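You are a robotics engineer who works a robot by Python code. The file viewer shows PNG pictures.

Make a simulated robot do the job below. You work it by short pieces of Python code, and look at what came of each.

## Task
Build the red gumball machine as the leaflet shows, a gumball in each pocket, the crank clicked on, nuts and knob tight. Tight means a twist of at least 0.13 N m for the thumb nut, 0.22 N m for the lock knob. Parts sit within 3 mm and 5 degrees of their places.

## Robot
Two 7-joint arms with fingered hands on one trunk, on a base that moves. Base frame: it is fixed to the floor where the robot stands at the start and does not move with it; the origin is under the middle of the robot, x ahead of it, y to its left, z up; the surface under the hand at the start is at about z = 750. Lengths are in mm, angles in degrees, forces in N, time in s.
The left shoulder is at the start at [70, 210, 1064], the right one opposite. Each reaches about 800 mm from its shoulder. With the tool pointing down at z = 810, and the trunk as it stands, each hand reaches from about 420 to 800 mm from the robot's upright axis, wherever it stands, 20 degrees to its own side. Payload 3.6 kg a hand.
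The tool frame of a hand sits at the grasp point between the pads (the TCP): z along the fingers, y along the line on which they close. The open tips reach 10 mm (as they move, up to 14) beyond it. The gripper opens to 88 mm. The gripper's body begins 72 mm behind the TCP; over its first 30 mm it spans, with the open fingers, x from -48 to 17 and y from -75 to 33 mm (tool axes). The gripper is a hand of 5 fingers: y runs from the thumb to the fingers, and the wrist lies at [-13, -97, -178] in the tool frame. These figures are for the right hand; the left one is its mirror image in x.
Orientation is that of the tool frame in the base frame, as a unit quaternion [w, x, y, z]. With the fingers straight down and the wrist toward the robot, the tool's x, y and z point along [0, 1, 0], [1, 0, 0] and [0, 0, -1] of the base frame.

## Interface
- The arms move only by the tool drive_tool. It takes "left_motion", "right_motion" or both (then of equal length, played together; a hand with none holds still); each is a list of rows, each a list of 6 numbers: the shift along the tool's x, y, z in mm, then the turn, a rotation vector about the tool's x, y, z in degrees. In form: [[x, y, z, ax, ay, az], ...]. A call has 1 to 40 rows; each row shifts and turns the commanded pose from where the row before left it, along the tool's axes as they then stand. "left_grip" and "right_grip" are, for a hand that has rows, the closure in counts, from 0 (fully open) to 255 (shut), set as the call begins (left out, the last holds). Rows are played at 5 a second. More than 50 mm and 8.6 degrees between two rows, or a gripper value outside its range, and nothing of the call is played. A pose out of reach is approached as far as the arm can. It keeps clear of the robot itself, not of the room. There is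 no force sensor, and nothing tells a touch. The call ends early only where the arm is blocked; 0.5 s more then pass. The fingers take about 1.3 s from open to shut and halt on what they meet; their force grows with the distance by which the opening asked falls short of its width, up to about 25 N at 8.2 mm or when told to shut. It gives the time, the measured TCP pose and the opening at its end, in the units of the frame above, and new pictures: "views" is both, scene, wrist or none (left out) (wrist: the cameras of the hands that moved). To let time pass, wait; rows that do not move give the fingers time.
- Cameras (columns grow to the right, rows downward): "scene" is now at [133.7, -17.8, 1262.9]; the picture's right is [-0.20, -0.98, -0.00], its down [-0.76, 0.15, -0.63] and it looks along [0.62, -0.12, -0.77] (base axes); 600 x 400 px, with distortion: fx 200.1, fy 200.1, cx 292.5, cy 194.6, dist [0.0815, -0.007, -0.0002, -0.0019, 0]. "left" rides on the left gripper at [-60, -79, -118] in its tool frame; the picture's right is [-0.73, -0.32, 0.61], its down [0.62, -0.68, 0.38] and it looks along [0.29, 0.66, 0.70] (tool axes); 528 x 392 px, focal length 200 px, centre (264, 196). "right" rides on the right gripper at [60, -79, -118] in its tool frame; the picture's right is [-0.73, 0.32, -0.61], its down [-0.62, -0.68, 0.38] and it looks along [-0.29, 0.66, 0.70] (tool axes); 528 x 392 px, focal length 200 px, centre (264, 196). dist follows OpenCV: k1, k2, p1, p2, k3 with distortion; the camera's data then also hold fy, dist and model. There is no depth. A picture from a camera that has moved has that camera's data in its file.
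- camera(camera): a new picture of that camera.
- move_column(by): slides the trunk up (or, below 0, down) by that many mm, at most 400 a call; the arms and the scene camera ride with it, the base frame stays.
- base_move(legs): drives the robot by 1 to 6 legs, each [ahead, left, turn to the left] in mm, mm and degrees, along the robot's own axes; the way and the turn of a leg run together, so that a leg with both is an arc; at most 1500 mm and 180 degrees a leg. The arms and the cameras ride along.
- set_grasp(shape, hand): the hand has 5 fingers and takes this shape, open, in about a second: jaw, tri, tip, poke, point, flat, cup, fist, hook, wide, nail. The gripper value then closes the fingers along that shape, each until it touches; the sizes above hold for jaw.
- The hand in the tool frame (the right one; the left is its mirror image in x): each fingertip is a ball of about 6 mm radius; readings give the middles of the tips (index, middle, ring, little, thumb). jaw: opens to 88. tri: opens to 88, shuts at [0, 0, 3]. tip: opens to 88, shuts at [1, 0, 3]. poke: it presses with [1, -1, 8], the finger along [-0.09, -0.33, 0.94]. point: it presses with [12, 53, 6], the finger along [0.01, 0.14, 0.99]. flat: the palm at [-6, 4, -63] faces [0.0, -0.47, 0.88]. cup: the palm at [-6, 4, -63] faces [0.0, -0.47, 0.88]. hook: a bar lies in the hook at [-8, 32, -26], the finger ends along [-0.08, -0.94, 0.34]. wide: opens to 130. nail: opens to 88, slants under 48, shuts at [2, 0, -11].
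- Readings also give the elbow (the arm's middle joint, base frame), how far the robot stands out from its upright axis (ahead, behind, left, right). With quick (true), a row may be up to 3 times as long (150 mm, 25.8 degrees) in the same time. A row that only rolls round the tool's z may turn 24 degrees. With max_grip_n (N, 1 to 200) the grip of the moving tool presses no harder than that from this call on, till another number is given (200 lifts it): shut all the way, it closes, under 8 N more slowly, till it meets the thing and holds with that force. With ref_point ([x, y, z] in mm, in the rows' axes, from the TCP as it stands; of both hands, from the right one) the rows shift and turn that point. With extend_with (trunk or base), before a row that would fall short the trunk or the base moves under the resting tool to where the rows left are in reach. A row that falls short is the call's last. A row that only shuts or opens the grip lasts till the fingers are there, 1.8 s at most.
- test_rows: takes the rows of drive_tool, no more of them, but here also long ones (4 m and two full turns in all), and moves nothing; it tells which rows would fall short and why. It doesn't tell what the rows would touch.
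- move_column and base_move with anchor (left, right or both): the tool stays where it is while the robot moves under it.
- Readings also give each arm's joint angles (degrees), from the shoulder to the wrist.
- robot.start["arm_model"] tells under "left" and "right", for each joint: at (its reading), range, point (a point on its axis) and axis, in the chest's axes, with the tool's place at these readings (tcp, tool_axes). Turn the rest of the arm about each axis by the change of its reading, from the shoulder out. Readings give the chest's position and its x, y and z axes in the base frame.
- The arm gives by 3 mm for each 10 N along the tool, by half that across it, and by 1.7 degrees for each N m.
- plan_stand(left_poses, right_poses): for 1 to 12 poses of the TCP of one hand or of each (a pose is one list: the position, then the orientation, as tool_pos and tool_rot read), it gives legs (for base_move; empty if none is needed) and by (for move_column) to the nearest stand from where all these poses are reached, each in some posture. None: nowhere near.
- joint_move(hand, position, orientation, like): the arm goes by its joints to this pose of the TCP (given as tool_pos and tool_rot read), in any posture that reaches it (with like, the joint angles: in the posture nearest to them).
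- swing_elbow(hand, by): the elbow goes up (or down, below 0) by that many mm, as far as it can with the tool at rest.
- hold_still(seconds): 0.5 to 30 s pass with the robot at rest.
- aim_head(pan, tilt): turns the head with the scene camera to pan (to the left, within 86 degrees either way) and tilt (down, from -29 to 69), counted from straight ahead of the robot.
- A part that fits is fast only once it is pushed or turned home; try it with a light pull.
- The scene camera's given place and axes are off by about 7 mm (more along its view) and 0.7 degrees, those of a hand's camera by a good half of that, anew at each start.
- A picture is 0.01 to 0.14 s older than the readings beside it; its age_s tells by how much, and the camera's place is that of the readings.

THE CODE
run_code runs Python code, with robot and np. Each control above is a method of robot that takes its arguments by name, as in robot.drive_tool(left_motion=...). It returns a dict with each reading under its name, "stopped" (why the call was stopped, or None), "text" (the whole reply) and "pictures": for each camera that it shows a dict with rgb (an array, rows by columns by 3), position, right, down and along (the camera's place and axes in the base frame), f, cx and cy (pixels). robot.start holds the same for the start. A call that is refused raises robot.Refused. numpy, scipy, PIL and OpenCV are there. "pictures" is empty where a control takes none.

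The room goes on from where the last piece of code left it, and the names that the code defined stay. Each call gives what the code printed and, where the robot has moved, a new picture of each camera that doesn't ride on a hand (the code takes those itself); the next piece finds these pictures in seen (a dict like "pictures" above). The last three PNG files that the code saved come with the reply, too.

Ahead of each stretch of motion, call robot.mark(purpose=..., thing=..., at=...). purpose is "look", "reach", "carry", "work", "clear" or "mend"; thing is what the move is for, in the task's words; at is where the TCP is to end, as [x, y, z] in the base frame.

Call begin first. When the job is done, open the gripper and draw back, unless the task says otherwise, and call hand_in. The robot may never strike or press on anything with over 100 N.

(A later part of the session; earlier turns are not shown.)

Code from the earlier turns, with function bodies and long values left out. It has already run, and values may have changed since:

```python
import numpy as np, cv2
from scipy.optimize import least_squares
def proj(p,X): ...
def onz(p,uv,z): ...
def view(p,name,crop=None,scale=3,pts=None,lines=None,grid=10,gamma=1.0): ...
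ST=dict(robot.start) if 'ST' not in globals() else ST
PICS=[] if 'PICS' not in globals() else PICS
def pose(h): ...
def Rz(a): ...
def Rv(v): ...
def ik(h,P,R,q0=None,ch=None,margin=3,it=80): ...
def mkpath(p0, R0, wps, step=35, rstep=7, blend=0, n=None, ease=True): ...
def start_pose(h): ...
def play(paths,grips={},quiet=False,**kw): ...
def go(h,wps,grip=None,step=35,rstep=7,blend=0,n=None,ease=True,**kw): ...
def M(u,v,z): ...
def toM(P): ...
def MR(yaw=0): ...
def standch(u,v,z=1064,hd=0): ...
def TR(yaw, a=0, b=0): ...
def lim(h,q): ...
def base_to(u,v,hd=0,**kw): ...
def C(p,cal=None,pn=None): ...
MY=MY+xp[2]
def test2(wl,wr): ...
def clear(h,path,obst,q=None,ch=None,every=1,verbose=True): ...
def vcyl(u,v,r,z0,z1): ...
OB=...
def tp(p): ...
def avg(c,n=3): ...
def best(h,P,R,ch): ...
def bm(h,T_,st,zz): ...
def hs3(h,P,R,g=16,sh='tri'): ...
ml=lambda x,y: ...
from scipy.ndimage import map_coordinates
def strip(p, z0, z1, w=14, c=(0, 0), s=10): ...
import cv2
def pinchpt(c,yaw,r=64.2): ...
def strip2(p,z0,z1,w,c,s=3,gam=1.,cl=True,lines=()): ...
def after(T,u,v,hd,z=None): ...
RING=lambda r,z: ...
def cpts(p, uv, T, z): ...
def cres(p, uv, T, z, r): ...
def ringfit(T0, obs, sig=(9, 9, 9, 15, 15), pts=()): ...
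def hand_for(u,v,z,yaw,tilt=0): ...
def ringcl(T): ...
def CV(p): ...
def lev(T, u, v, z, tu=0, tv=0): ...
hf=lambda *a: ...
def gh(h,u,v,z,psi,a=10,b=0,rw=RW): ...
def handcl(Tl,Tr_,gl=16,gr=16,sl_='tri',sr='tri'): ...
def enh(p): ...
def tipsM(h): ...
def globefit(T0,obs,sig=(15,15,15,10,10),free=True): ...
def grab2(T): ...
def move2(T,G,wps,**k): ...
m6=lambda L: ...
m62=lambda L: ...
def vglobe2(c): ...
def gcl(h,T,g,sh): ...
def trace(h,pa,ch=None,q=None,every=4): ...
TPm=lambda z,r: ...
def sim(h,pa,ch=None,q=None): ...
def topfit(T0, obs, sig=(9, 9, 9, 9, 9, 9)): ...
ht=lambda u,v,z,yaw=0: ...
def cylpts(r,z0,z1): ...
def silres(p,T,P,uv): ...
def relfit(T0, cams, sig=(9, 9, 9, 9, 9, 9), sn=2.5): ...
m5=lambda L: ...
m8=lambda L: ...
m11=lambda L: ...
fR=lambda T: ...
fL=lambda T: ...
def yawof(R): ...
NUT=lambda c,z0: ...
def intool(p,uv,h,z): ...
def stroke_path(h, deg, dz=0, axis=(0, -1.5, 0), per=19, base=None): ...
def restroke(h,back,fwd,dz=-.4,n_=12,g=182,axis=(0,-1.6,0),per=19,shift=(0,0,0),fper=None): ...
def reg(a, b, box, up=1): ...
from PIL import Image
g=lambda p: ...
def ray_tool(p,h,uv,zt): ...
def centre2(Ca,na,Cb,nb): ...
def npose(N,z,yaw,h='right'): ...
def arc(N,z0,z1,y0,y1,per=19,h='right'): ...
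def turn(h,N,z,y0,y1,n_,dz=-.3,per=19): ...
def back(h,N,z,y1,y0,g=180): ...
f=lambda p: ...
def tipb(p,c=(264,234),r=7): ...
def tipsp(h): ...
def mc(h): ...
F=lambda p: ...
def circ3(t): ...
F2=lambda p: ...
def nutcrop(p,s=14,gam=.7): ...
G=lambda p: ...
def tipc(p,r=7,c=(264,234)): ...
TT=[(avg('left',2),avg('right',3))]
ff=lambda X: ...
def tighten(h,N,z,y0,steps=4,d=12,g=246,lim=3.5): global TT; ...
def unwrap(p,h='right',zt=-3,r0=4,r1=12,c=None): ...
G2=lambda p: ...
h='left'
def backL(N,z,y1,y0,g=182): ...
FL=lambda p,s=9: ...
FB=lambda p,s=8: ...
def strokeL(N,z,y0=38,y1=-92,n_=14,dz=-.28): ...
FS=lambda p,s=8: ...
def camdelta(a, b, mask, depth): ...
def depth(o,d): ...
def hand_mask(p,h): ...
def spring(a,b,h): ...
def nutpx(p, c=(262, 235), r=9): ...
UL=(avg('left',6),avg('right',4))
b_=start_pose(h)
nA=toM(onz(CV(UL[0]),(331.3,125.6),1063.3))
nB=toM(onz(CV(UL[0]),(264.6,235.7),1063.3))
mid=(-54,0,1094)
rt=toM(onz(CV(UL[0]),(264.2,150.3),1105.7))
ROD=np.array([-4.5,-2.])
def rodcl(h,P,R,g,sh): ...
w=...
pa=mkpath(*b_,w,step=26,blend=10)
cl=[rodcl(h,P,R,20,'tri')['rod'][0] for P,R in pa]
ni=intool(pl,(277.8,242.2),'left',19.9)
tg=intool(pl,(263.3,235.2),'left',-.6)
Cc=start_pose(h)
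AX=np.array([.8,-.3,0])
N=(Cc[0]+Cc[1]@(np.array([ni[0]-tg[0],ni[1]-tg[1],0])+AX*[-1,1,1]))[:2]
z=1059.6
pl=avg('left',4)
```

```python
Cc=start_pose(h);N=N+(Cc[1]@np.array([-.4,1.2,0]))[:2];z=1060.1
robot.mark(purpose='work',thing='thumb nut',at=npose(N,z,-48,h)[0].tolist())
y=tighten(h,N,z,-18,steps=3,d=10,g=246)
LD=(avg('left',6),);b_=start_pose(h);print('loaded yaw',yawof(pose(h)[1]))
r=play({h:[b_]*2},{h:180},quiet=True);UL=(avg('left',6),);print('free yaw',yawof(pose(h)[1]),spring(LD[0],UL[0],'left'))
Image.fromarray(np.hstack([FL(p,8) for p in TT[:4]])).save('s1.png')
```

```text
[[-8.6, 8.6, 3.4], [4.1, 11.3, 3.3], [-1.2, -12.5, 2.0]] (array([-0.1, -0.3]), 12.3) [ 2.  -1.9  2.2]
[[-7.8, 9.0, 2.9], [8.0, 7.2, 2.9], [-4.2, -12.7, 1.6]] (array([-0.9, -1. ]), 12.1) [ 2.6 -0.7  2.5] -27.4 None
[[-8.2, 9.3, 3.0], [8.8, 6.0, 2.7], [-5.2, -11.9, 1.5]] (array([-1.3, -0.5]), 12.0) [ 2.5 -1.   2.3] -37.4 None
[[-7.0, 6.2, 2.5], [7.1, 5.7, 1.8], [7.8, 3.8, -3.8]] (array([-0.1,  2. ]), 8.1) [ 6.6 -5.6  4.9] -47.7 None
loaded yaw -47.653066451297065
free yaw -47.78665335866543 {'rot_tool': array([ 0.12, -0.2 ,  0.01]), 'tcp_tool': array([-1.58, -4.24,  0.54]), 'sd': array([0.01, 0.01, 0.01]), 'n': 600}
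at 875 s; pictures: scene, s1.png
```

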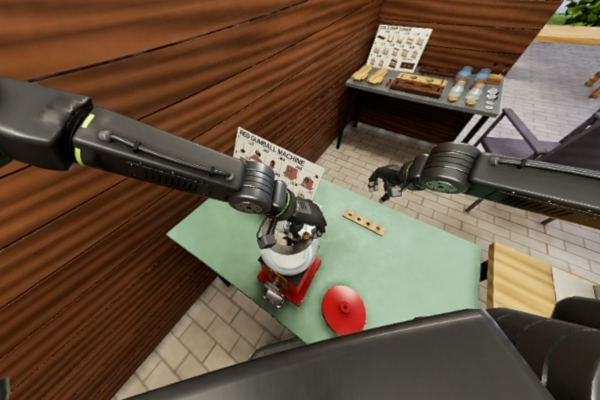

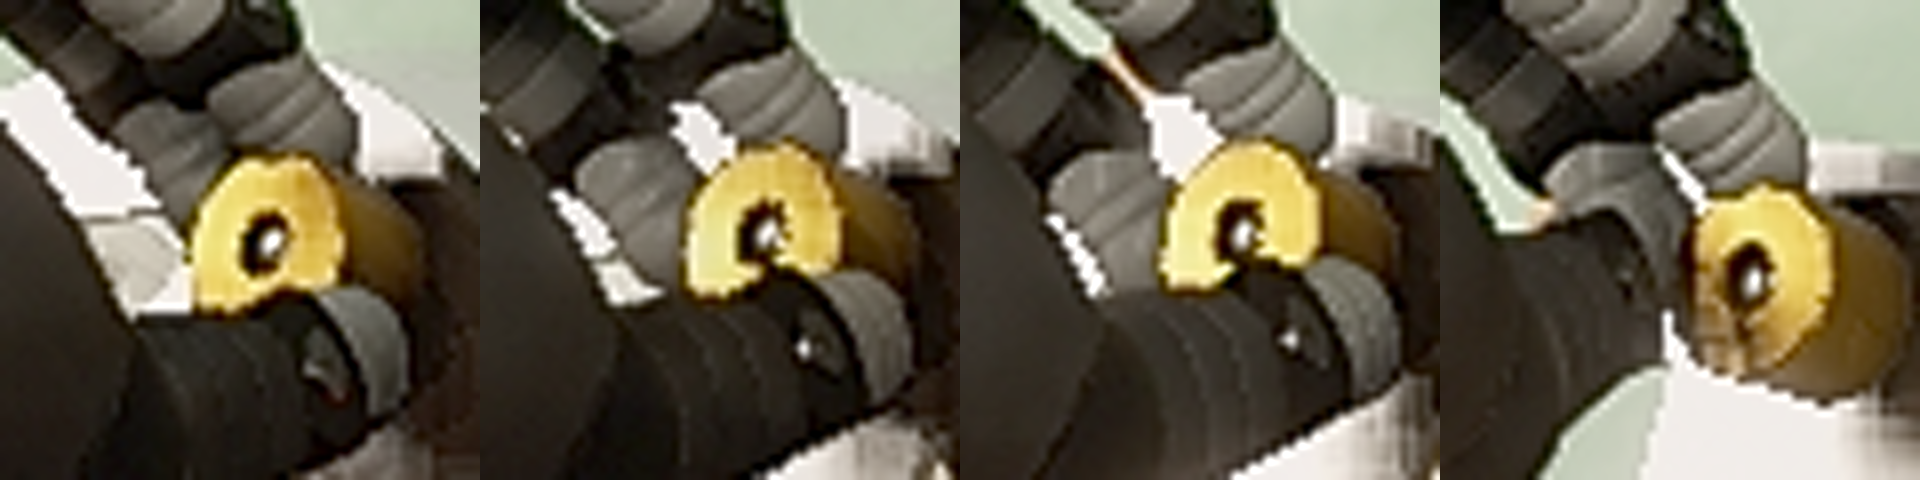

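```python
def camfit(a,b,h):
    # pose of camera b from features of picture a (rough depths), for larger moves
    ca,cb=C(a),C(b);Ra=np.array([ca['right'],ca['down'],ca['along']]);Rb=np.array([cb['right'],cb['down'],cb['along']]);f_=ca['f'];c0=np.array([ca['cx'],ca['cy']])
    Y,X_=np.mgrid[:392,:528];d=np.c_[(np.c_[X_.ravel(),Y.ravel()]-c0)/f_,np.ones(X_.size)]@Ra;W=ca['position']+d*depth(ca['position'],d)[:,None]
    q=(W-cb['position'])@Rb.T;uv=(q[:,:2]/q[:,2:]*f_+c0).reshape(392,528,2).astype(np.float32)
    g_=lambda X:(255*(cv2.cvtColor(X,cv2.COLOR_RGB2GRAY)/255.)**.6).astype(np.uint8)
    A=g_(a['rgb']);B=cv2.remap(g_(b['rgb']),uv[...,0],uv[...,1],cv2.INTER_CUBIC);m=hand_mask(a,h)&cv2.erode(cv2.remap(hand_mask(b,h),uv[...,0],uv[...,1],cv2.INTER_NEAREST),np.ones((15,15),np.uint8))
    B=np.clip(B*(A[m>0].mean()/B[m>0].mean()),0,255).astype(np.uint8)
    p0=cv2.goodFeaturesToTrack(A,600,.01,4,mask=m);p1,s_,_=cv2.calcOpticalFlowPyrLK(A,B,p0,None,winSize=(13,13),maxLevel=1,criteria=(3,60,.001));p0=p0[s_[:,0]==1,0];p1=p1[s_[:,0]==1,0]
    Xw=W.reshape(392,528,3)[p0[:,1].astype(int),p0[:,0].astype(int)];t=np.c_[map_coordinates(uv[...,0],p1.T[::-1],order=1),map_coordinates(uv[...,1],p1.T[::-1],order=1)]
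    def res(x):
        Y=((Xw-cb['position']-x[3:])@Rv(x[:3]))@Rb.T;return (Y[:,:2]/Y[:,2:]*f_+c0-t).ravel()
    o=least_squares(res,np.zeros(6),loss='cauchy',f_scale=.15);return round(yawof(tp(b)[1])+o.x[2]-yawof(tp(a)[1]),2),len(p0)
print([round(yawof(tp(p)[1]),2) for p in [pl]+TT+[UL[0]]])
print('turned (cmd 0,-10,-20,-30,-30):',[camfit(pl,p,'left') for p in TT+[UL[0]]])
view(UL[0],'s1.png',scale=3,gamma=.8)
```

```text
[np.float64(-17.7), np.float64(-17.72), np.float64(-27.43), np.float64(-37.45), np.float64(-47.65), np.float64(-47.79)]
turned (cmd 0,-10,-20,-30,-30): [(np.float64(-0.0), 505), (np.float64(-9.7), 415), (np.float64(-19.7), 282), (np.float64(-30.0), 180), (np.float64(-29.99), 179)]
at 875 s; pictures: s1.png
```

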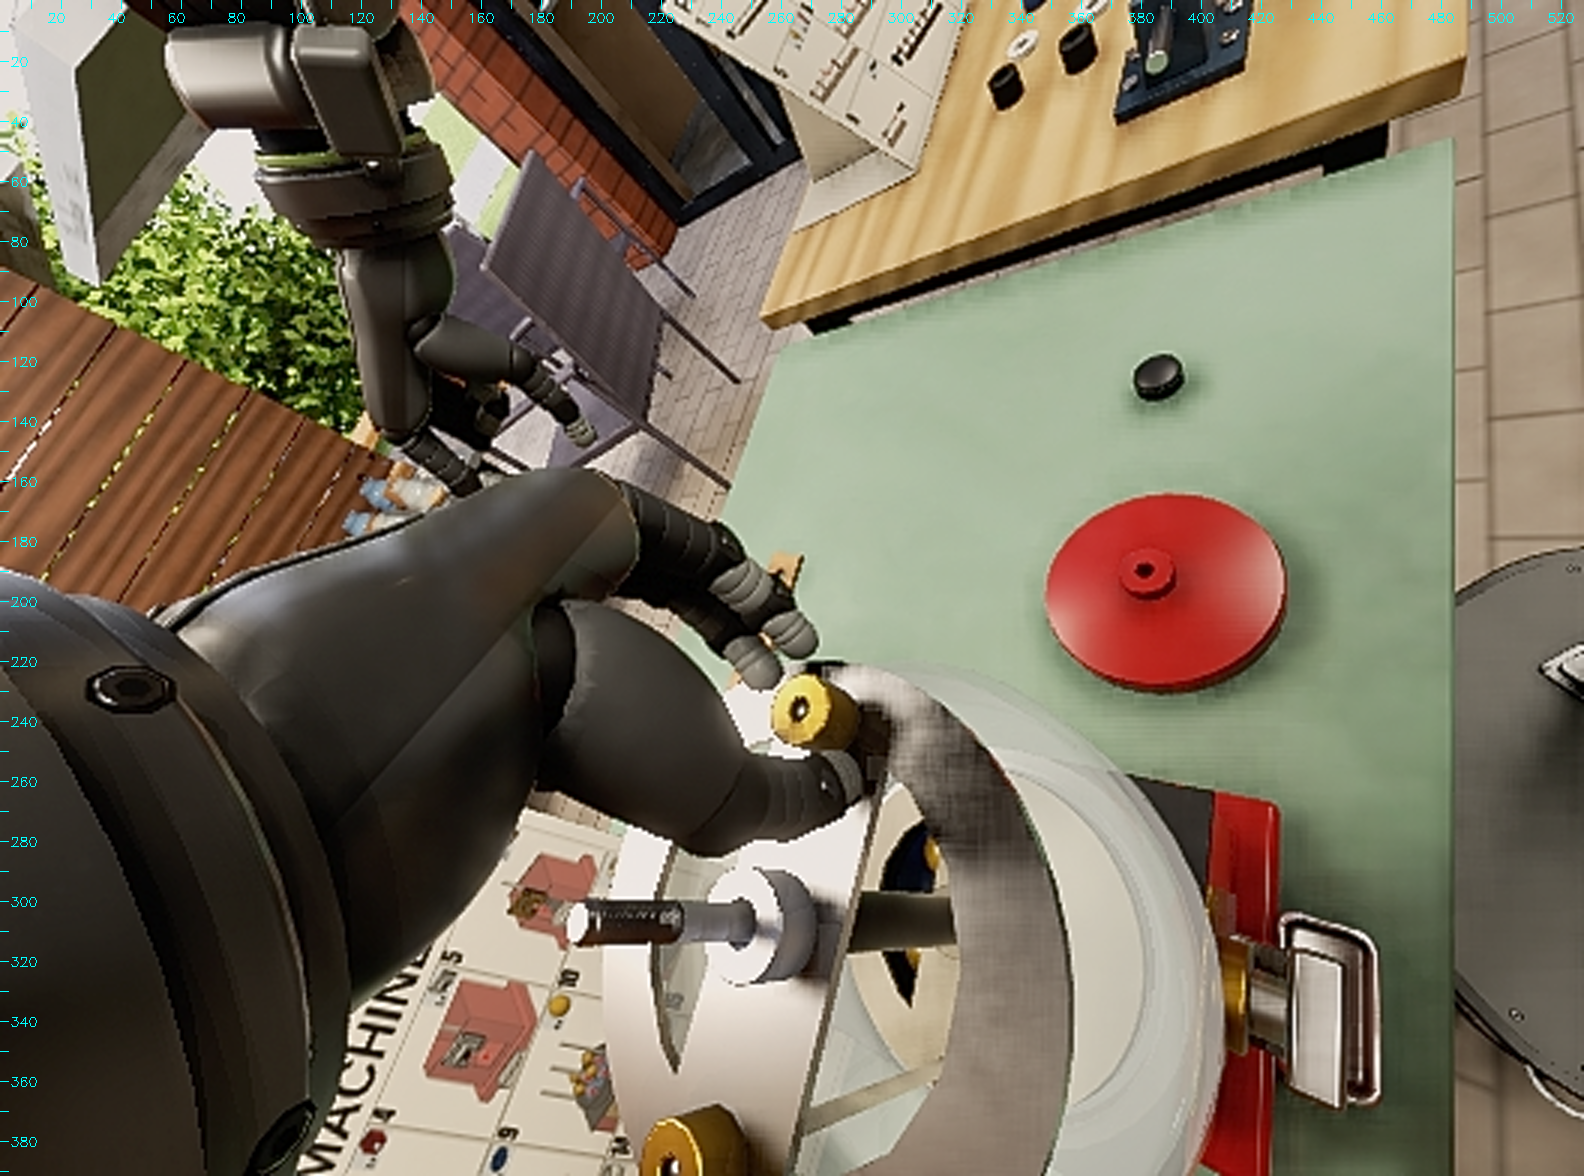

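```python
robot.mark(purpose='work',thing='thumb nut',at=npose(N,z,-45,h)[0].tolist())
ni=intool(UL[0],(266.6,236.4),'left',-.6);print(ni)
Cc=start_pose(h);tg=intool(pl,(263.0,235.0),'left',-.6);AX=np.array([-1.,.5,0]);N=(Cc[0]+Cc[1]@(np.array([ni[0]-tg[0],ni[1]-tg[1],0])+AX*[-1,1,1]))[:2];print(toM([N[0],N[1],0]),tg)
r=play({h:arc(N,z,z,-48,-15,12,h)},quiet=True);pl=avg('left',4);print(toM(pose(h)[0]),mc(h))
view(pl,'s1.png',crop=(224,194,304,274),scale=11,gamma=.7)
```

```text
[-2.69 -3.08 -0.6 ]
[ -7.98 -49.64   0.  ] [-0.31 -0.09 -0.6 ]
Traceback (most recent call last):
  File "code402", line 4, in <module>
    r=play({h:arc(N,z,z,-48,-15,12,h)},quiet=True);pl=avg('left',4);print(toM(pose(h)[0]),mc(h))
Refused: row 1 steps farther than a row can; nothing moved
at 875 s; pictures: scene
```

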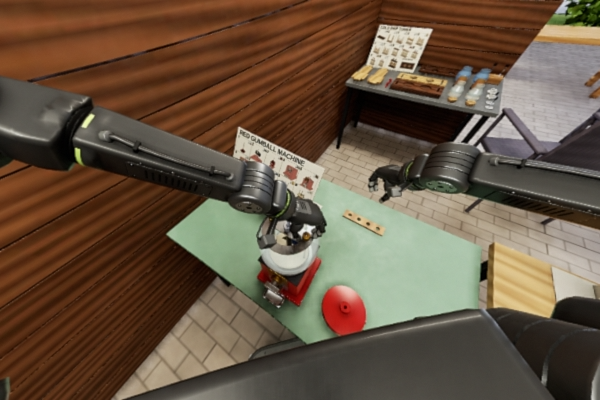

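```python
r=play({h:arc(N,z,z,-48,-15,8.3,h)},quiet=True);pl=avg('left',4);print(toM(pose(h)[0]),mc(h))
view(pl,'s1.png',crop=(224,194,304,274),scale=11,gamma=.7)
```

```text
[  -6.38  -52.68 1063.56] [ 2.3 -2.2  3.5]
at 876 s; pictures: scene, s1.png
```

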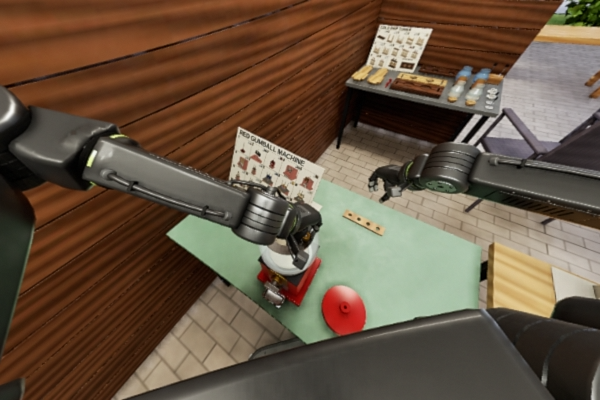

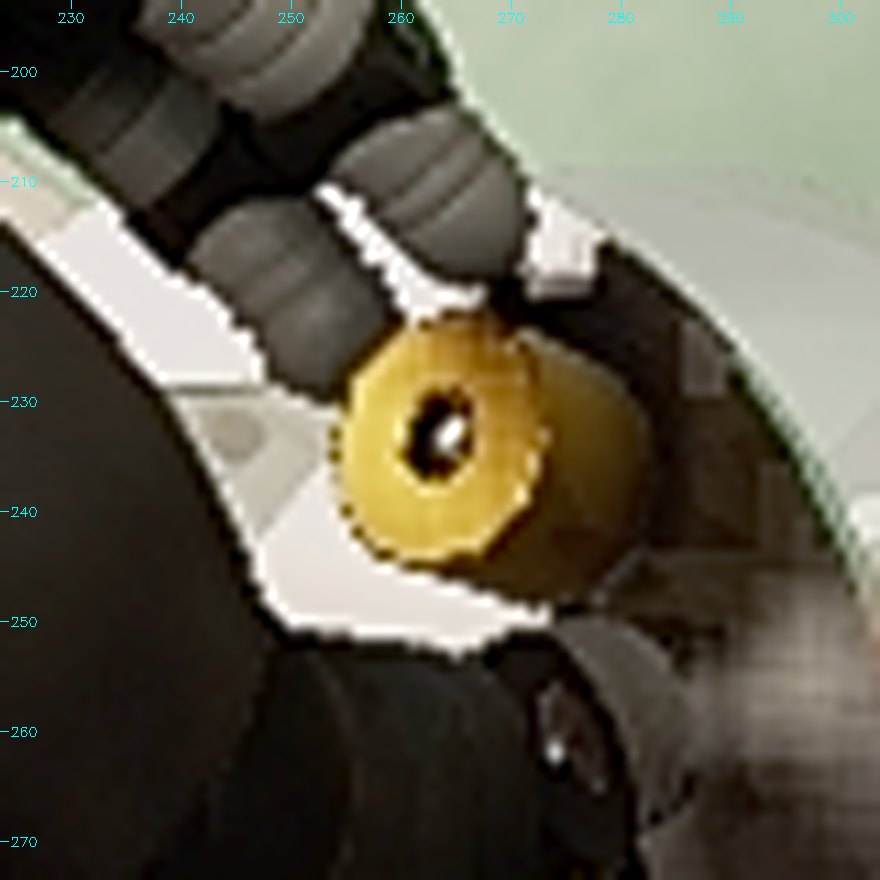

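```python
Cc=start_pose(h);N=(Cc[0]+Cc[1]@np.array([-.1,1.5,0]))[:2];AX=np.array([-1.2,.8,0])
y=tighten(h,N,z,-15,steps=3,d=9,g=246,lim=3.8)
b_=start_pose(h);LD=(avg('left',5),)
r=play({h:[b_]*2},{h:178},quiet=True);UL=(avg('left',5),);print(spring(LD[0],UL[0],'left'))
print('turned (cmd 0,-9,-18,-27,-27):',[camfit(pl,p,'left')[0] for p in TT+[UL[0]]])
Image.fromarray(np.hstack([FL(p,8) for p in TT[:4]])).save('s1.png')
```

```text
[[-6.8, 9.5, 2.4], [7.9, 13.8, 2.1], [-0.5, -9.6, 1.8]] (array([3.3, 2.2]), 12.4) [ 1.8 -2.   1.5]
[[-6.3, 5.2, 0.8], [10.7, 13.3, 2.5], [0.2, -8.1, 1.0]] (array([5.3, 2.7]), 11.9) [ 1.  -3.4  2.1] -23.8 None
{'rot_tool': array([ 0.02,  0.04, -0.13]), 'tcp_tool': array([ 1.56,  0.77, -0.21]), 'sd': array([0.01, 0.01, 0.01]), 'n': 599}
turned (cmd 0,-9,-18,-27,-27): [np.float64(-0.11), np.float64(-8.82), np.float64(-8.69)]
at 881 s; pictures: scene, s1.png
```

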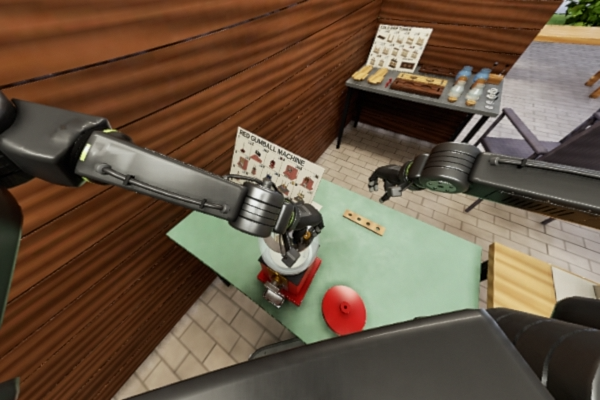

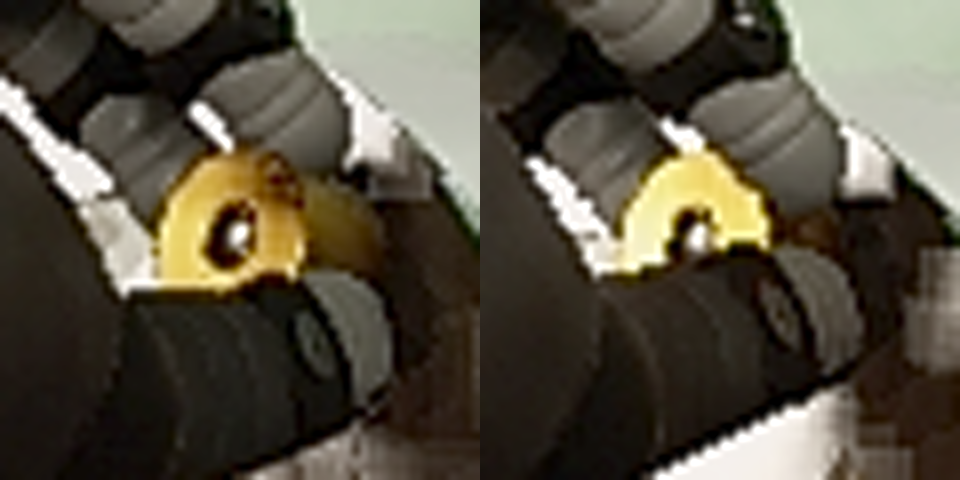

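```python
print(round(yawof(tp(pl)[1]),2),round(yawof(tp(UL[0])[1]),2))
view(UL[0],'s1.png',crop=(224,194,304,274),scale=11,gamma=.7)
```

```text
-14.85 -23.68
at 881 s; pictures: s1.png
```

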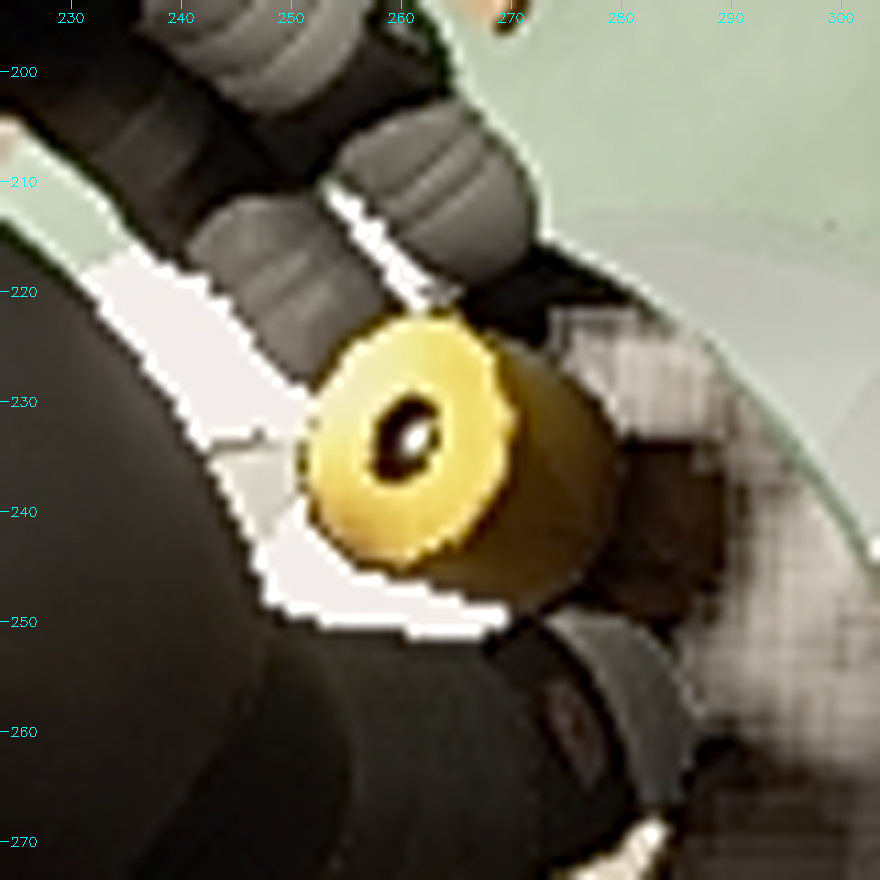

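```python
ni=intool(UL[0],(260.5,233.4),'left',-.6);tg=intool(UL[0],(264.3,235.0),'left',-.6);print(ni-tg)
Cc=start_pose(h);AX=np.array([-.5,.8,0]);N=(Cc[0]+Cc[1]@(np.array([ni[0]-tg[0],ni[1]-tg[1],0])+AX*[-1,1,1]))[:2]
robot.mark(purpose='work',thing='thumb nut',at=npose(N,z,-46,h)[0].tolist())
play({h:[npose(N,z,-24,h)]},quiet=True);pl=avg('left',4)
def topc(p,c=(263,234),r=16):
    a=p['rgb'][c[1]-r:c[1]+r+1,c[0]-r:c[0]+r+1].astype(int);m=((a[...,0]>120)&(a[...,0]-a[...,2]>55)).astype(np.uint8)
    cs=max(cv2.findContours(m,cv2.RETR_EXTERNAL,cv2.CHAIN_APPROX_NONE)[0],key=len);e=cv2.fitEllipse(cv2.convexHull(cs));return np.array(e[0])+[c[0]-r,c[1]-r]
print(topc(UL[0]),topc(pl));off=intool(pl,topc(pl),'left',-.6)-tg;print(off)
view(pl,'s1.png',crop=(224,194,304,274),scale=8,gamma=.7)
```

```text
[2.54 3.33 0.  ]
[260.66 233.36] [264.15 234.99]
[ 0.11  0.09 -0.  ]
at 881 s; pictures: scene, s1.png
```

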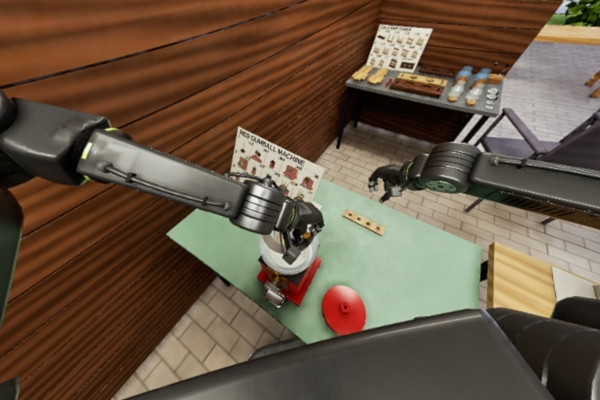

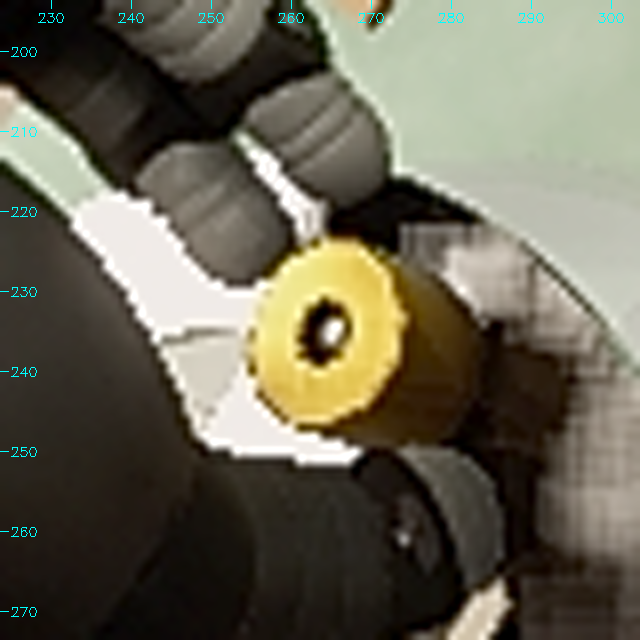

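```python
y=tighten(h,N,z,-24,steps=3,d=8,g=246,lim=3.8)
b_=start_pose(h);LD=(avg('left',5),)
r=play({h:[b_]*2},{h:176},quiet=True);UL=(avg('left',5),);print(spring(LD[0],UL[0],'left'))
print('turned (cmd 0,-8,-16,-24,-24):',[float(camfit(pl,p,'left')[0]) for p in TT+[UL[0]]])
Image.fromarray(np.hstack([FL(p,8) for p in TT[:4]])).save('s1.png')
```

```text
[[-7.3, 8.9, 2.5], [4.3, 11.7, 2.3], [-1.4, -12.6, 2.0]] (array([ 1.1, -0.4]), 12.5) [ 3.1 -1.4  3.4]
[[-7.5, 9.3, 3.1], [7.4, 8.9, 3.5], [-2.6, -12.9, 2.1]] (array([-0.3, -0.8]), 12.4) [ 3.  -1.2  3.3] -31.6 None
[[-7.5, 9.3, 3.1], [9.2, 8.5, 2.7], [-2.6, -12.9, 2.1]] (array([ 0.4, -0.6]), 12.7) [ 2.  -1.7  3.6] -39.6 None
[[-9.0, 9.3, 3.3], [9.9, 7.6, 2.6], [4.1, -11.4, 1.2]] (array([-0.3,  0.3]), 12.5) [ 0.7 -2.4  2.4] -47.4 None
{'rot_tool': array([0.06, 0.03, 0.12]), 'tcp_tool': array([0.51, 1.34, 0.08]), 'sd': array([0.01, 0.01, 0.01]), 'n': 600}
turned (cmd 0,-8,-16,-24,-24): [0.07, -7.95, -15.85, -23.53, -23.74]
at 889 s; pictures: scene, s1.png
```

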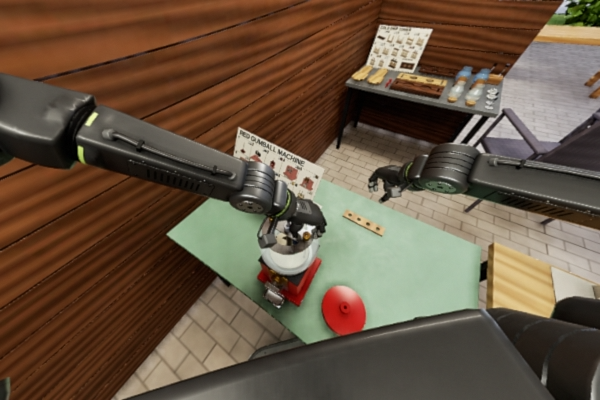

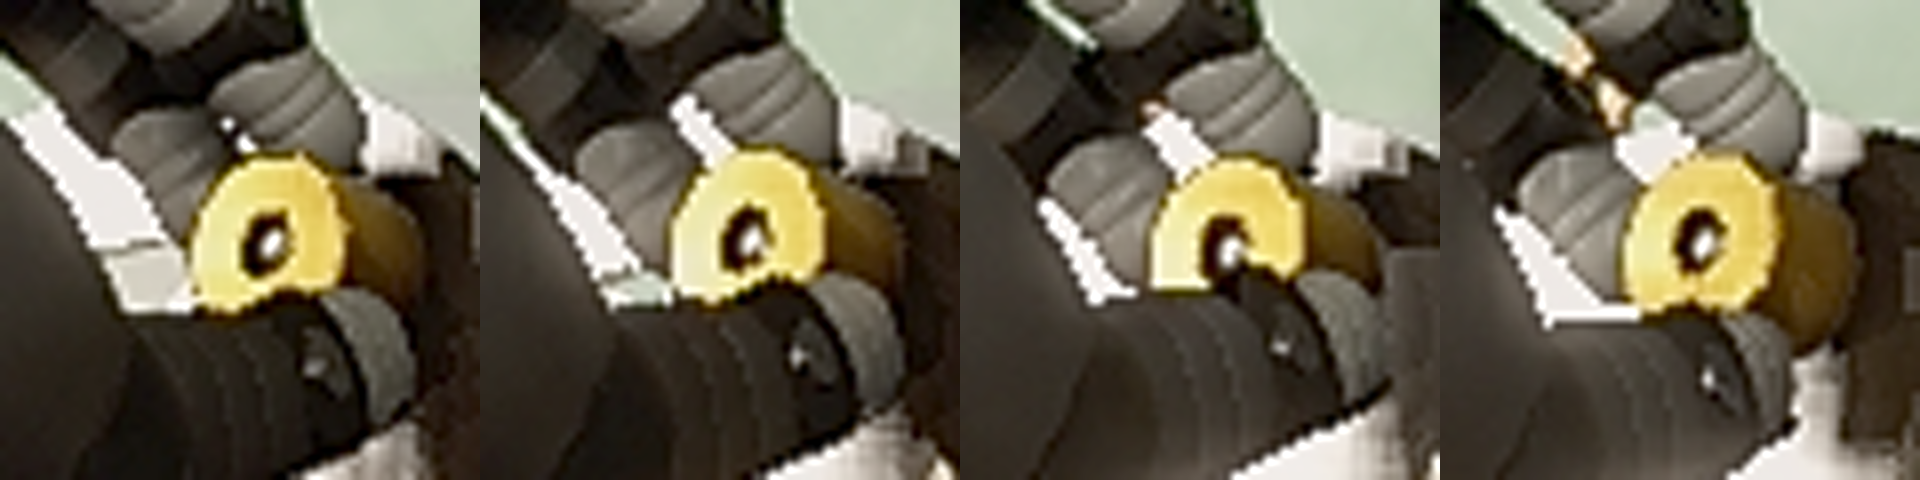

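```python
p=UL[0]
view(p,'s1.png',crop=(335,105,445,245),scale=9,gamma=.7)
```

```text
at 889 s; pictures: s1.png
```

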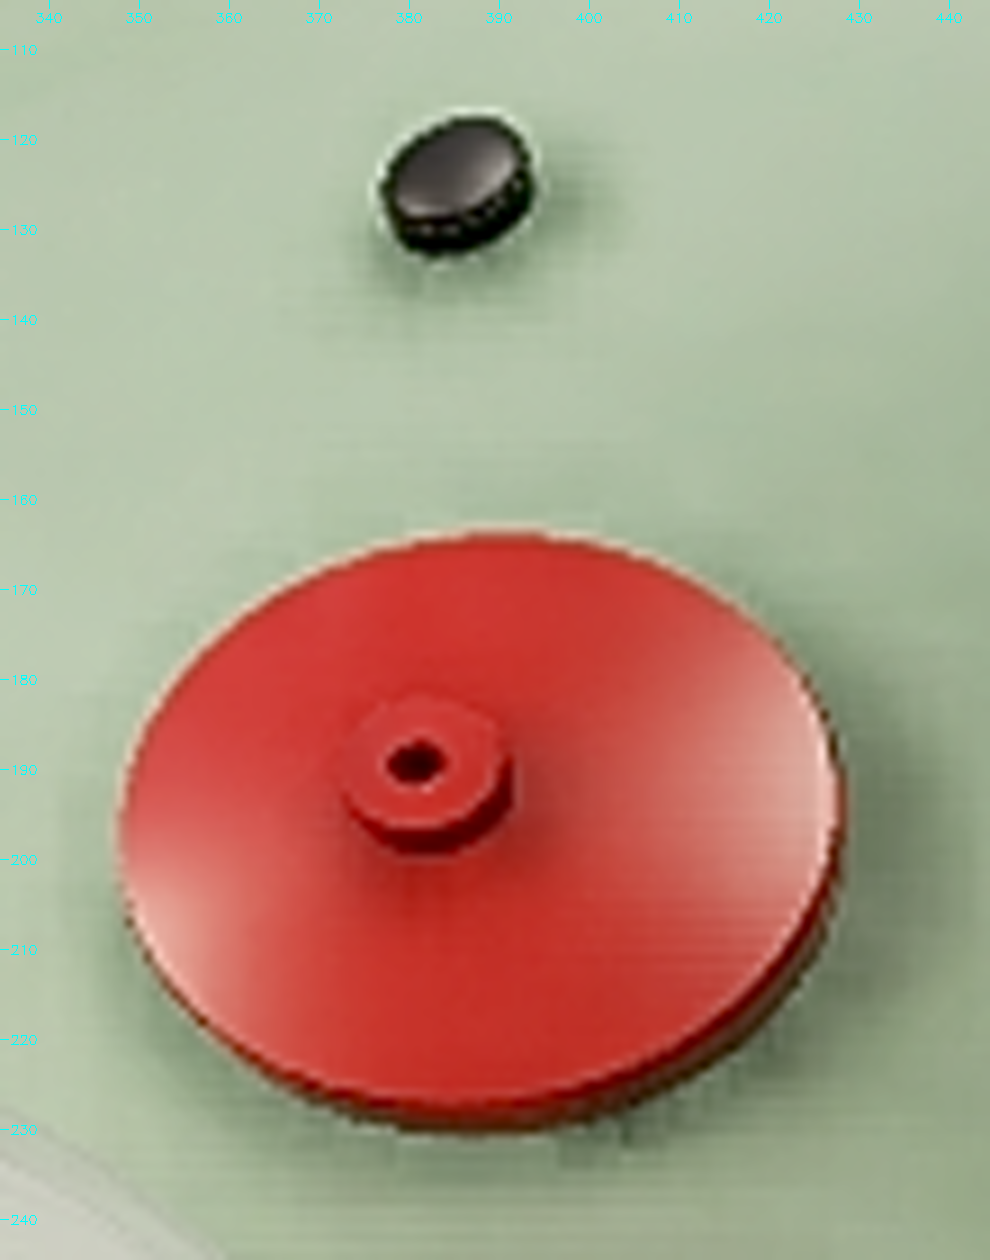

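```python
def yawrange(h,P,st,zt,y0=90):
    ch=standch(st[0],st[1],zt,st[2]);o=best(h,P,TR(y0),ch)
    if not o: return None
    out=[]
    for sg in(-1,1):
        q=o[1];y=y0
        while abs(y-y0)<170:
            q2,e,_=ik(h,P,TR(y+sg*10),q,ch)
            if e>.6: break
            q=q2;y+=sg*10
        out.append(y)
    return out
for st in [(-413,-239,32),(-430,-220,25),(-450,-200,20),(-470,-230,30),(-420,-260,25),(-400,-230,15),(-440,-150,10)]:
    print(st,[(zt,yawrange('right',M(-5,-2,1098),st,zt)) for zt in(1290,1380)],'lid',[(y,[bm('right',(M(-24,-209,786),TR(y,0)),st,zz) for zz in(1220,1290)]) for y in(40,80)],'knob',[(y,[bm('right',(M(0,-380,762),TR(y,0)),st,zz) for zz in(1220,1290)]) for y in(0,40)])
```

```text
(-413, -239, 32) [(1290, [-50, 180]), (1380, [-50, 190])] lid [(40, [' 16', ' 22']), (80, [' 22', ' 22'])] knob [(0, [' 16', ' 22']), (40, [' 22', ' 22'])]
(-430, -220, 25) [(1290, [-50, 170]), (1380, [-50, 180])] lid [(40, [' 21', ' 22']), (80, [' 22', ' 22'])] knob [(0, [' 19', ' 22']), (40, [' 22', ' 22'])]
(-450, -200, 20) [(1290, [-40, 160]), (1380, [-40, 170])] lid [(40, [' 22', ' 22']), (80, [' 22', ' 22'])] knob [(0, [' 22', ' 22']), (40, [' 22', ' 22'])]
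(-470, -230, 30) [(1290, [-40, 160]), (1380, [-50, 170])] lid [(40, [' 22', ' 22']), (80, [' 22', ' 22'])] knob [(0, [' 21', ' 22']), (40, [' 22', ' 22'])]
(-420, -260, 25) [(1290, [-30, 160]), (1380, [-30, 170])] lid [(40, [' 20', ' 22']), (80, [' 22', ' 22'])] knob [(0, [' 16', ' 22']), (40, [' 22', ' 22'])]
(-400, -230, 15) [(1290, [-20, 160]), (1380, [-10, 170])] lid [(40, [' 22', ' 22']), (80, [' 22', ' 22'])] knob [(0, [' 16', ' 22']), (40, [' 22', ' 22'])]
(-440, -150, 10) [(1290, [-40, 160]), (1380, [-40, 170])] lid [(40, [' 22', ' 22']), (80, [' 22', ' 22'])] knob [(0, [' 22', ' 22']), (40, [' 22', ' 22'])]
at 889 s; pictures: none, as the robot has not moved
```

```python
p2=PICS[351];view(p2,'s1.png',crop=(0,225,110,360),scale=9,gamma=.7)
p3=PICS[287]
T0=(M(-24,-209,0),MR(0)@np.diag([1,-1,-1.]) if False else Rz(MY))
hubtop=[(372.5,189),(376,183.3),(381.5,181.7),(387,183),(390.5,188),(388,194),(381,196.8),(375,194.5)];hubbot=[(382,199.6),(387.5,197.6),(391.3,192.5),(376.5,197.8)]
rimtop=[(347.8,196),(353,181),(368,168.5),(390,164),(412,170),(425,183),(427.3,194),(422,210),(408,222),(388,227.3),(368,224),(354,212)];rimbot=[(388,230.6),(410,225),(424,211),(400,229)]
def f_(x):
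    T=(M(x[0],x[1],0),Rz(MY));return np.r_[cres(p,hubtop,T,x[2],x[3]),cres(p,hubbot,T,x[4],x[3]),cres(p,rimtop,T,x[5],x[6]),cres(p,rimbot,T,751.7,x[6]),proj(C(p),M(x[0],x[1],x[2])[None])[0]-(380.7,189.2)]
o=least_squares(f_,[-24,-209,792,14,782,765,66],jac=lambda x:np.array([(f_(x+d)-f_(x-d))/.2 for d in np.eye(7)*.1]).T);print(o.x.round(1),np.abs(o.fun).max())
```

```text
[ -21.9 -207.6  797.5   14.8  784.3  774.6   65.2] 1.250289702370497
at 889 s; pictures: s1.png
```

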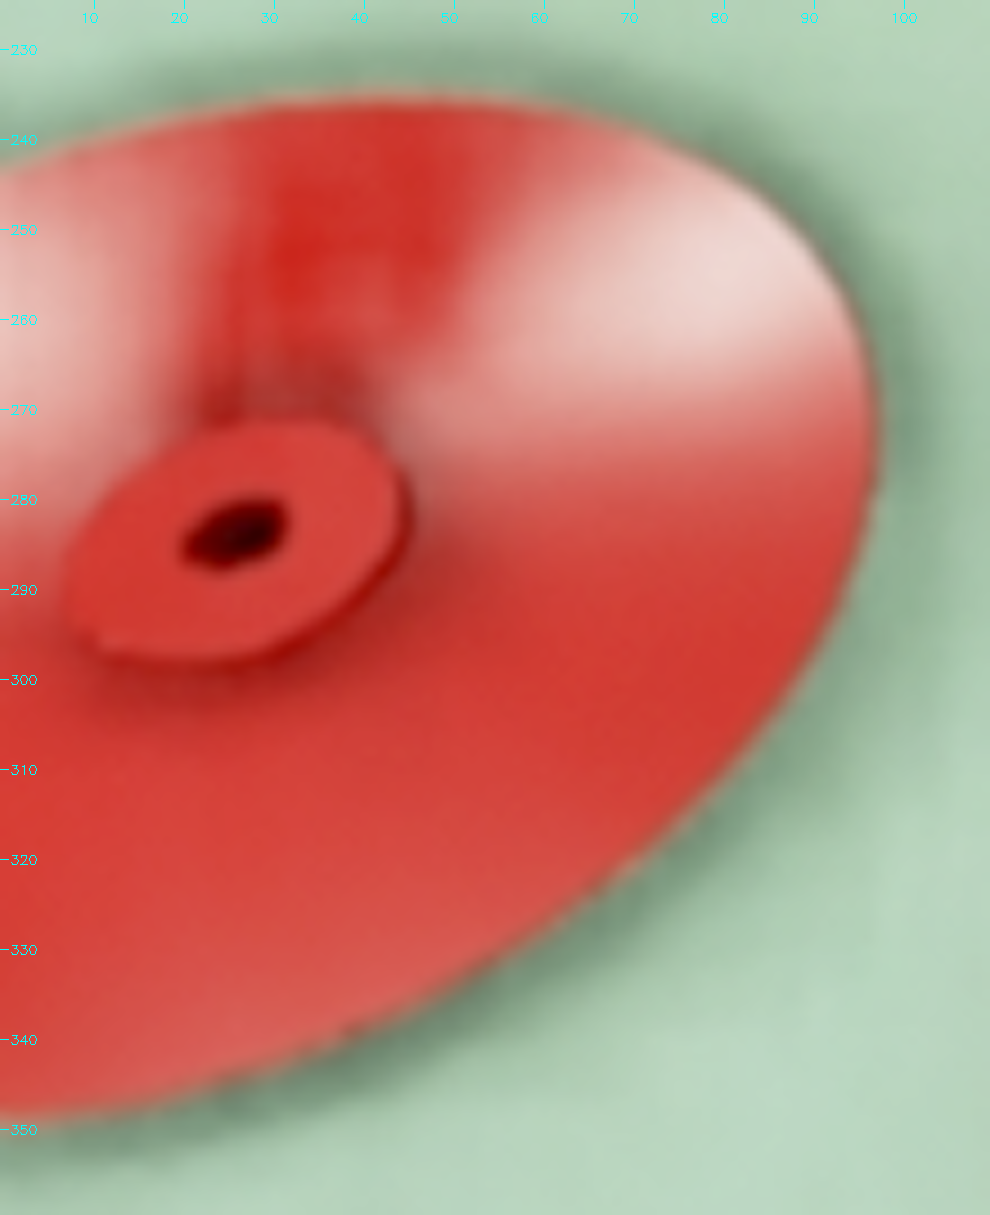

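```python
ROD=np.array([-6.,-2.]);OB['rod']=vcyl(-6,-2,4,750,1106);OB['globe']=vcyl(-6,-2,84,900,1030);OB['top']=vcyl(-6,-2,74,1030,1050);OB['nutR']=vcyl(-8,-50,9,1049,1064);OB['nutL']=vcyl(-3,46,9,1049,1064)
b_=start_pose('left');TLo=(M(22,128,1100),TR(-97,52))
w=[(b_[0]+[0,0,22],b_[1],12),(M(-50,-42,1096),TR(-50)),(M(-68,10,1100),TR(-56,6)),(M(-40,85,1104),TR(-76,28)),TLo]
pal=mkpath(*b_,w,step=32,blend=14);s=sim('left',pal);print(len(pal),s[:3],s[3][-1].round(),[rodcl('left',P,R,20,'tri')['rod'][0] for P,R in pal])
clear('left',pal[2:],{k:OB[k] for k in('leaf','globe','top','nutR','nutL','wall')});print(test2(pal,[start_pose('right')]*len(pal))[:120])
print('cam',toM(TLo[0]+TLo[1]@np.array([-60,-79,-118.])))
st=(-413,-239,32);ch=standch(st[0],st[1],1277,st[2]);Ta=after(start_pose('right'),*st);print(toM(Ta[0]),yawof(Ta[1]))
q=clear('right',[Ta],{k:OB[k] for k in('tab2','globe')},ch=ch)
w=[(M(0,-232,900),TR(52)),(M(-22,-208,825),TR(57)),(M(-22,-208,793),TR(57))]
pa=mkpath(*Ta,w,step=40,blend=20);s=sim('right',pa,ch,q);print(s[:3],s[3][[0,-1]].round());q=clear('right',pa,{k:OB[k] for k in('tab2','globe','stub','hop','top')},q=q,ch=ch)
w=[(M(-22,-212,860),TR(57)),(M(-20,-205,1100),TR(57)),(M(-15,-150,1170),TR(57)),(M(-6,-2,1172),TR(57)),(M(-6,-2,1090),TR(57))]
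pa=mkpath(M(-22,-208,793),TR(57),w,step=40,blend=20);s=sim('right',pa,ch,q);print(s[:3],[round(lim('right',q).min()) for q in s[3]],s[3][::4].round())
```

```text
16 (11, np.float64(0.2), 14) [  83.   50.  -92.  109.  131.  -38. -123.] [12.4, 15.6, 23.9, 33.2, 30.3, 30.9, 29.8, 32.7, 40.7, 51.1, 58.6, 64.1, 70.7, 78.9, 87.8, 91.3]
left rows 14 ikerr 0.2 {'leaf': (247, 0, 'hand2'), 'globe': (45, 0, 'hand3'), 'top': (25, 0, 'hand3'), 'nutR': (20, 1, 'hand1'), 'nutL': (30, 9, 'hand0'), 'wall': (170, 11, 'fore')} q [  83   50  -92  109  131  -38 -123]
every row is in reach
left fingertips at the last pose, as now bent (base frame): [[427.0, 93.0, 1094.0], [436.0, 90.0, 
cam [ -97.33  222.25 1125.37]
[ 108.47 -284.49 1060.  ] 35.951002039775624
right rows 1 ikerr 0.1 {'tab2': (355, 0, 'hand3'), 'globe': (203, 0, 'hand0')} q [ 113   90 -122  134   56  -57   50]
(6, np.float64(0.1), 11) [[ 112.   90. -123.  135.   54.  -56.   51.]
 [  65.   53. -130.  116.  -12.  -44.  100.]]
right rows 10 ikerr 0.1 {'tab2': (250, 9, 'fore'), 'globe': (94, 7, 'hand6'), 'stub': (219, 9, 'fore'), 'hop': (112, 8, 'hand6'), 'top': (142, 5, 'hand6')} q [  65   53 -130  116  -12  -44  100]
(3, np.float64(37.3), 17) [16, 15, 12, 6, 3, 3, 3, 3, 3, 3, 3, 5, 11, 18, 24, 25, 24, 24] [[  67.   54. -131.  119.  -11.  -45.   99.]
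 [  95.   68. -135.  141.   18.  -48.   78.]
 [ 121.   70. -121.  141.   75.  -57.   49.]
 [ 125.   45. -112.  133.   76.  -59.   69.]
 [ 114.   29. -115.  120.   63.  -54.   78.]]
at 889 s; pictures: scene
```

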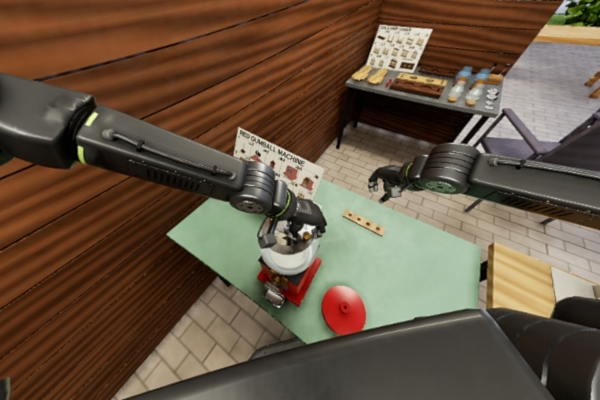

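```python
ql=sim('left',pal)[3][-1]
for st in [(-450,-200,20),(-460,-215,26),(-455,-190,24),(-470,-200,26)]:
    ch=standch(st[0],st[1],1277,st[2]);Ta=after(start_pose('right'),*st);q=np.array(ST['right_joint angles']);out=[toM(Ta[0]).round()]
    segs=[(Ta,[(M(0,-232,900),TR(52)),(M(-22,-208,825),TR(57)),(M(-22,-208,793),TR(57))]),
      ((M(-22,-208,793),TR(57)),[(M(-20,-212,850),TR(57)),(M(5,-195,1080),TR(57)),(M(5,-135,1165),TR(57)),(M(-6,-2,1172),TR(57)),(M(-6,-2,1090),TR(57))]),
      ((M(-6,-2,1090),TR(57)),[(M(-6,-2,1125),TR(57)),(M(20,-130,1115),TR(55)),(M(25,-290,920),TR(45)),(M(0,-380,800),TR(40)),(M(0,-380,762),TR(40))]),
      ((M(0,-380,762),TR(40)),[(M(0,-380,800),TR(40)),(M(25,-290,920),TR(45)),(M(20,-130,1120),TR(55)),(M(-6,-2,1135),TR(57)),(M(-6,-2,1105),TR(57))])]
    for T_,w in segs:
        pa=mkpath(*T_,w,step=40,blend=20);s=sim('right',pa,ch,q);q=s[3][-1];out.append((s[0],float(s[1]),s[2],q.round().tolist()))
    print(st,*out,sep='\n   ');q2,e,pts=ik('left',*TLo,ql,ch);print('   left',round(e,1),q2.round(),toM(pts[3]).round(),yawrange('right',M(-5,-2,1098),st,1277))
```

```text
(-450, -200, 20)
   [  51. -353. 1060.]
   (10, 0.1, 8, [65.0, 49.0, -122.0, 107.0, 1.0, -30.0, 81.0])
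   (11, 0.1, 11, [119.0, 18.0, -125.0, 110.0, 69.0, -37.0, 70.0])
   (4, 0.2, 12, [56.0, 68.0, -120.0, 101.0, -28.0, -22.0, 110.0])
   (5, 0.2, 12, [122.0, 17.0, -125.0, 110.0, 73.0, -36.0, 69.0])
   left 0.0 [  83.   60.  -92.  101.  132.  -36. -121.] [-377.  318. 1255.] [-40, 160]
(-460, -215, 26)
   [  54. -315. 1060.]
   (10, 0.1, 8, [65.0, 53.0, -123.0, 108.0, -3.0, -32.0, 87.0])
   (10, 0.1, 11, [118.0, 24.0, -125.0, 112.0, 68.0, -40.0, 71.0])
   (3, 0.2, 14, [58.0, 71.0, -126.0, 102.0, -35.0, -26.0, 121.0])
   (4, 0.2, 14, [120.0, 25.0, -124.0, 112.0, 71.0, -41.0, 68.0])
   left 0.0 [  83.   49.  -90.   90.  135.  -41. -125.] [-384.  292. 1249.] [-50, 160]
(-455, -190, 24)
   [  55. -308. 1060.]
   (10, 0.1, 9, [64.0, 55.0, -123.0, 109.0, -4.0, -30.0, 85.0])
   (7, 0.1, 11, [120.0, 25.0, -126.0, 115.0, 66.0, -39.0, 72.0])
   (3, 0.2, 16, [55.0, 72.0, -123.0, 101.0, -39.0, -22.0, 121.0])
   (4, 0.2, 16, [119.0, 27.0, -123.0, 115.0, 70.0, -42.0, 68.0])
   left 0.0 [  84.   52.  -92.   97.  132.  -36. -120.] [-377.  321. 1254.] [-50, 160]
(-470, -200, 26)
   [  44. -300. 1060.]
   (10, 0.1, 9, [65.0, 56.0, -122.0, 107.0, -3.0, -29.0, 85.0])
   (7, 0.1, 11, [120.0, 26.0, -127.0, 113.0, 68.0, -38.0, 69.0])
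   (3, 0.2, 16, [56.0, 73.0, -123.0, 99.0, -38.0, -22.0, 123.0])
   (3, 0.2, 16, [119.0, 28.0, -124.0, 113.0, 71.0, -41.0, 66.0])
   left 0.0 [  83.   46.  -91.   90.  134.  -39. -123.] [-382.  302. 1249.] [-50, 160]
at 889 s; pictures: none, as the robot has not moved
```

```python
robot.mark(purpose='clear',thing='thumb nut',at=TLo[0].tolist())
r=play({'left':pal},{'left':176})
st=(-460,-215,26)
if not r['stopped']:
    robot.mark(purpose='reach',thing='lid',at=M(-22,-208,793).tolist())
    r=base_to(*st,anchor='left')
    print(toM(pose('left')[0]),toM(ST['left_elbow']),toM(pose('right')[0]),toM(ST['right_elbow']),yawof(pose('right')[1]),ST['chest position'])
    pl=avg('left',5);pr=avg('right',4)
    view(pl,'s1.png',crop=(200,0,528,260),scale=5,gamma=.6);view(pr,'s2.png',scale=3)
```

```text
left pos [ 434.6  110.2 1102.5] gap 29.1 q [82.1, 50.0, -91.1, 110.1, 129.1, -37.9, -120.8] elb [69.4, 363.1, 1250.7] chestz 1282.3 t 892.3
   meas-cmd [ 0.11 -2.04  2.5 ] rot [-0.07 -0.03  0.48]
base at [-457.05 -213.95    0.  ] 25.74899796022438 None [610.0, 267.0, 490.0, 584.0]
[  25.36  126.96 1102.5 ] [-383.57  290.31 1245.1 ] [  58.1  -312.35 1060.3 ] [-144.65 -636.71 1284.1 ] 29.613453297657458 [-100.2, -136.4, 1282.9]
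at 896 s; pictures: scene, s1.png, s2.png
```

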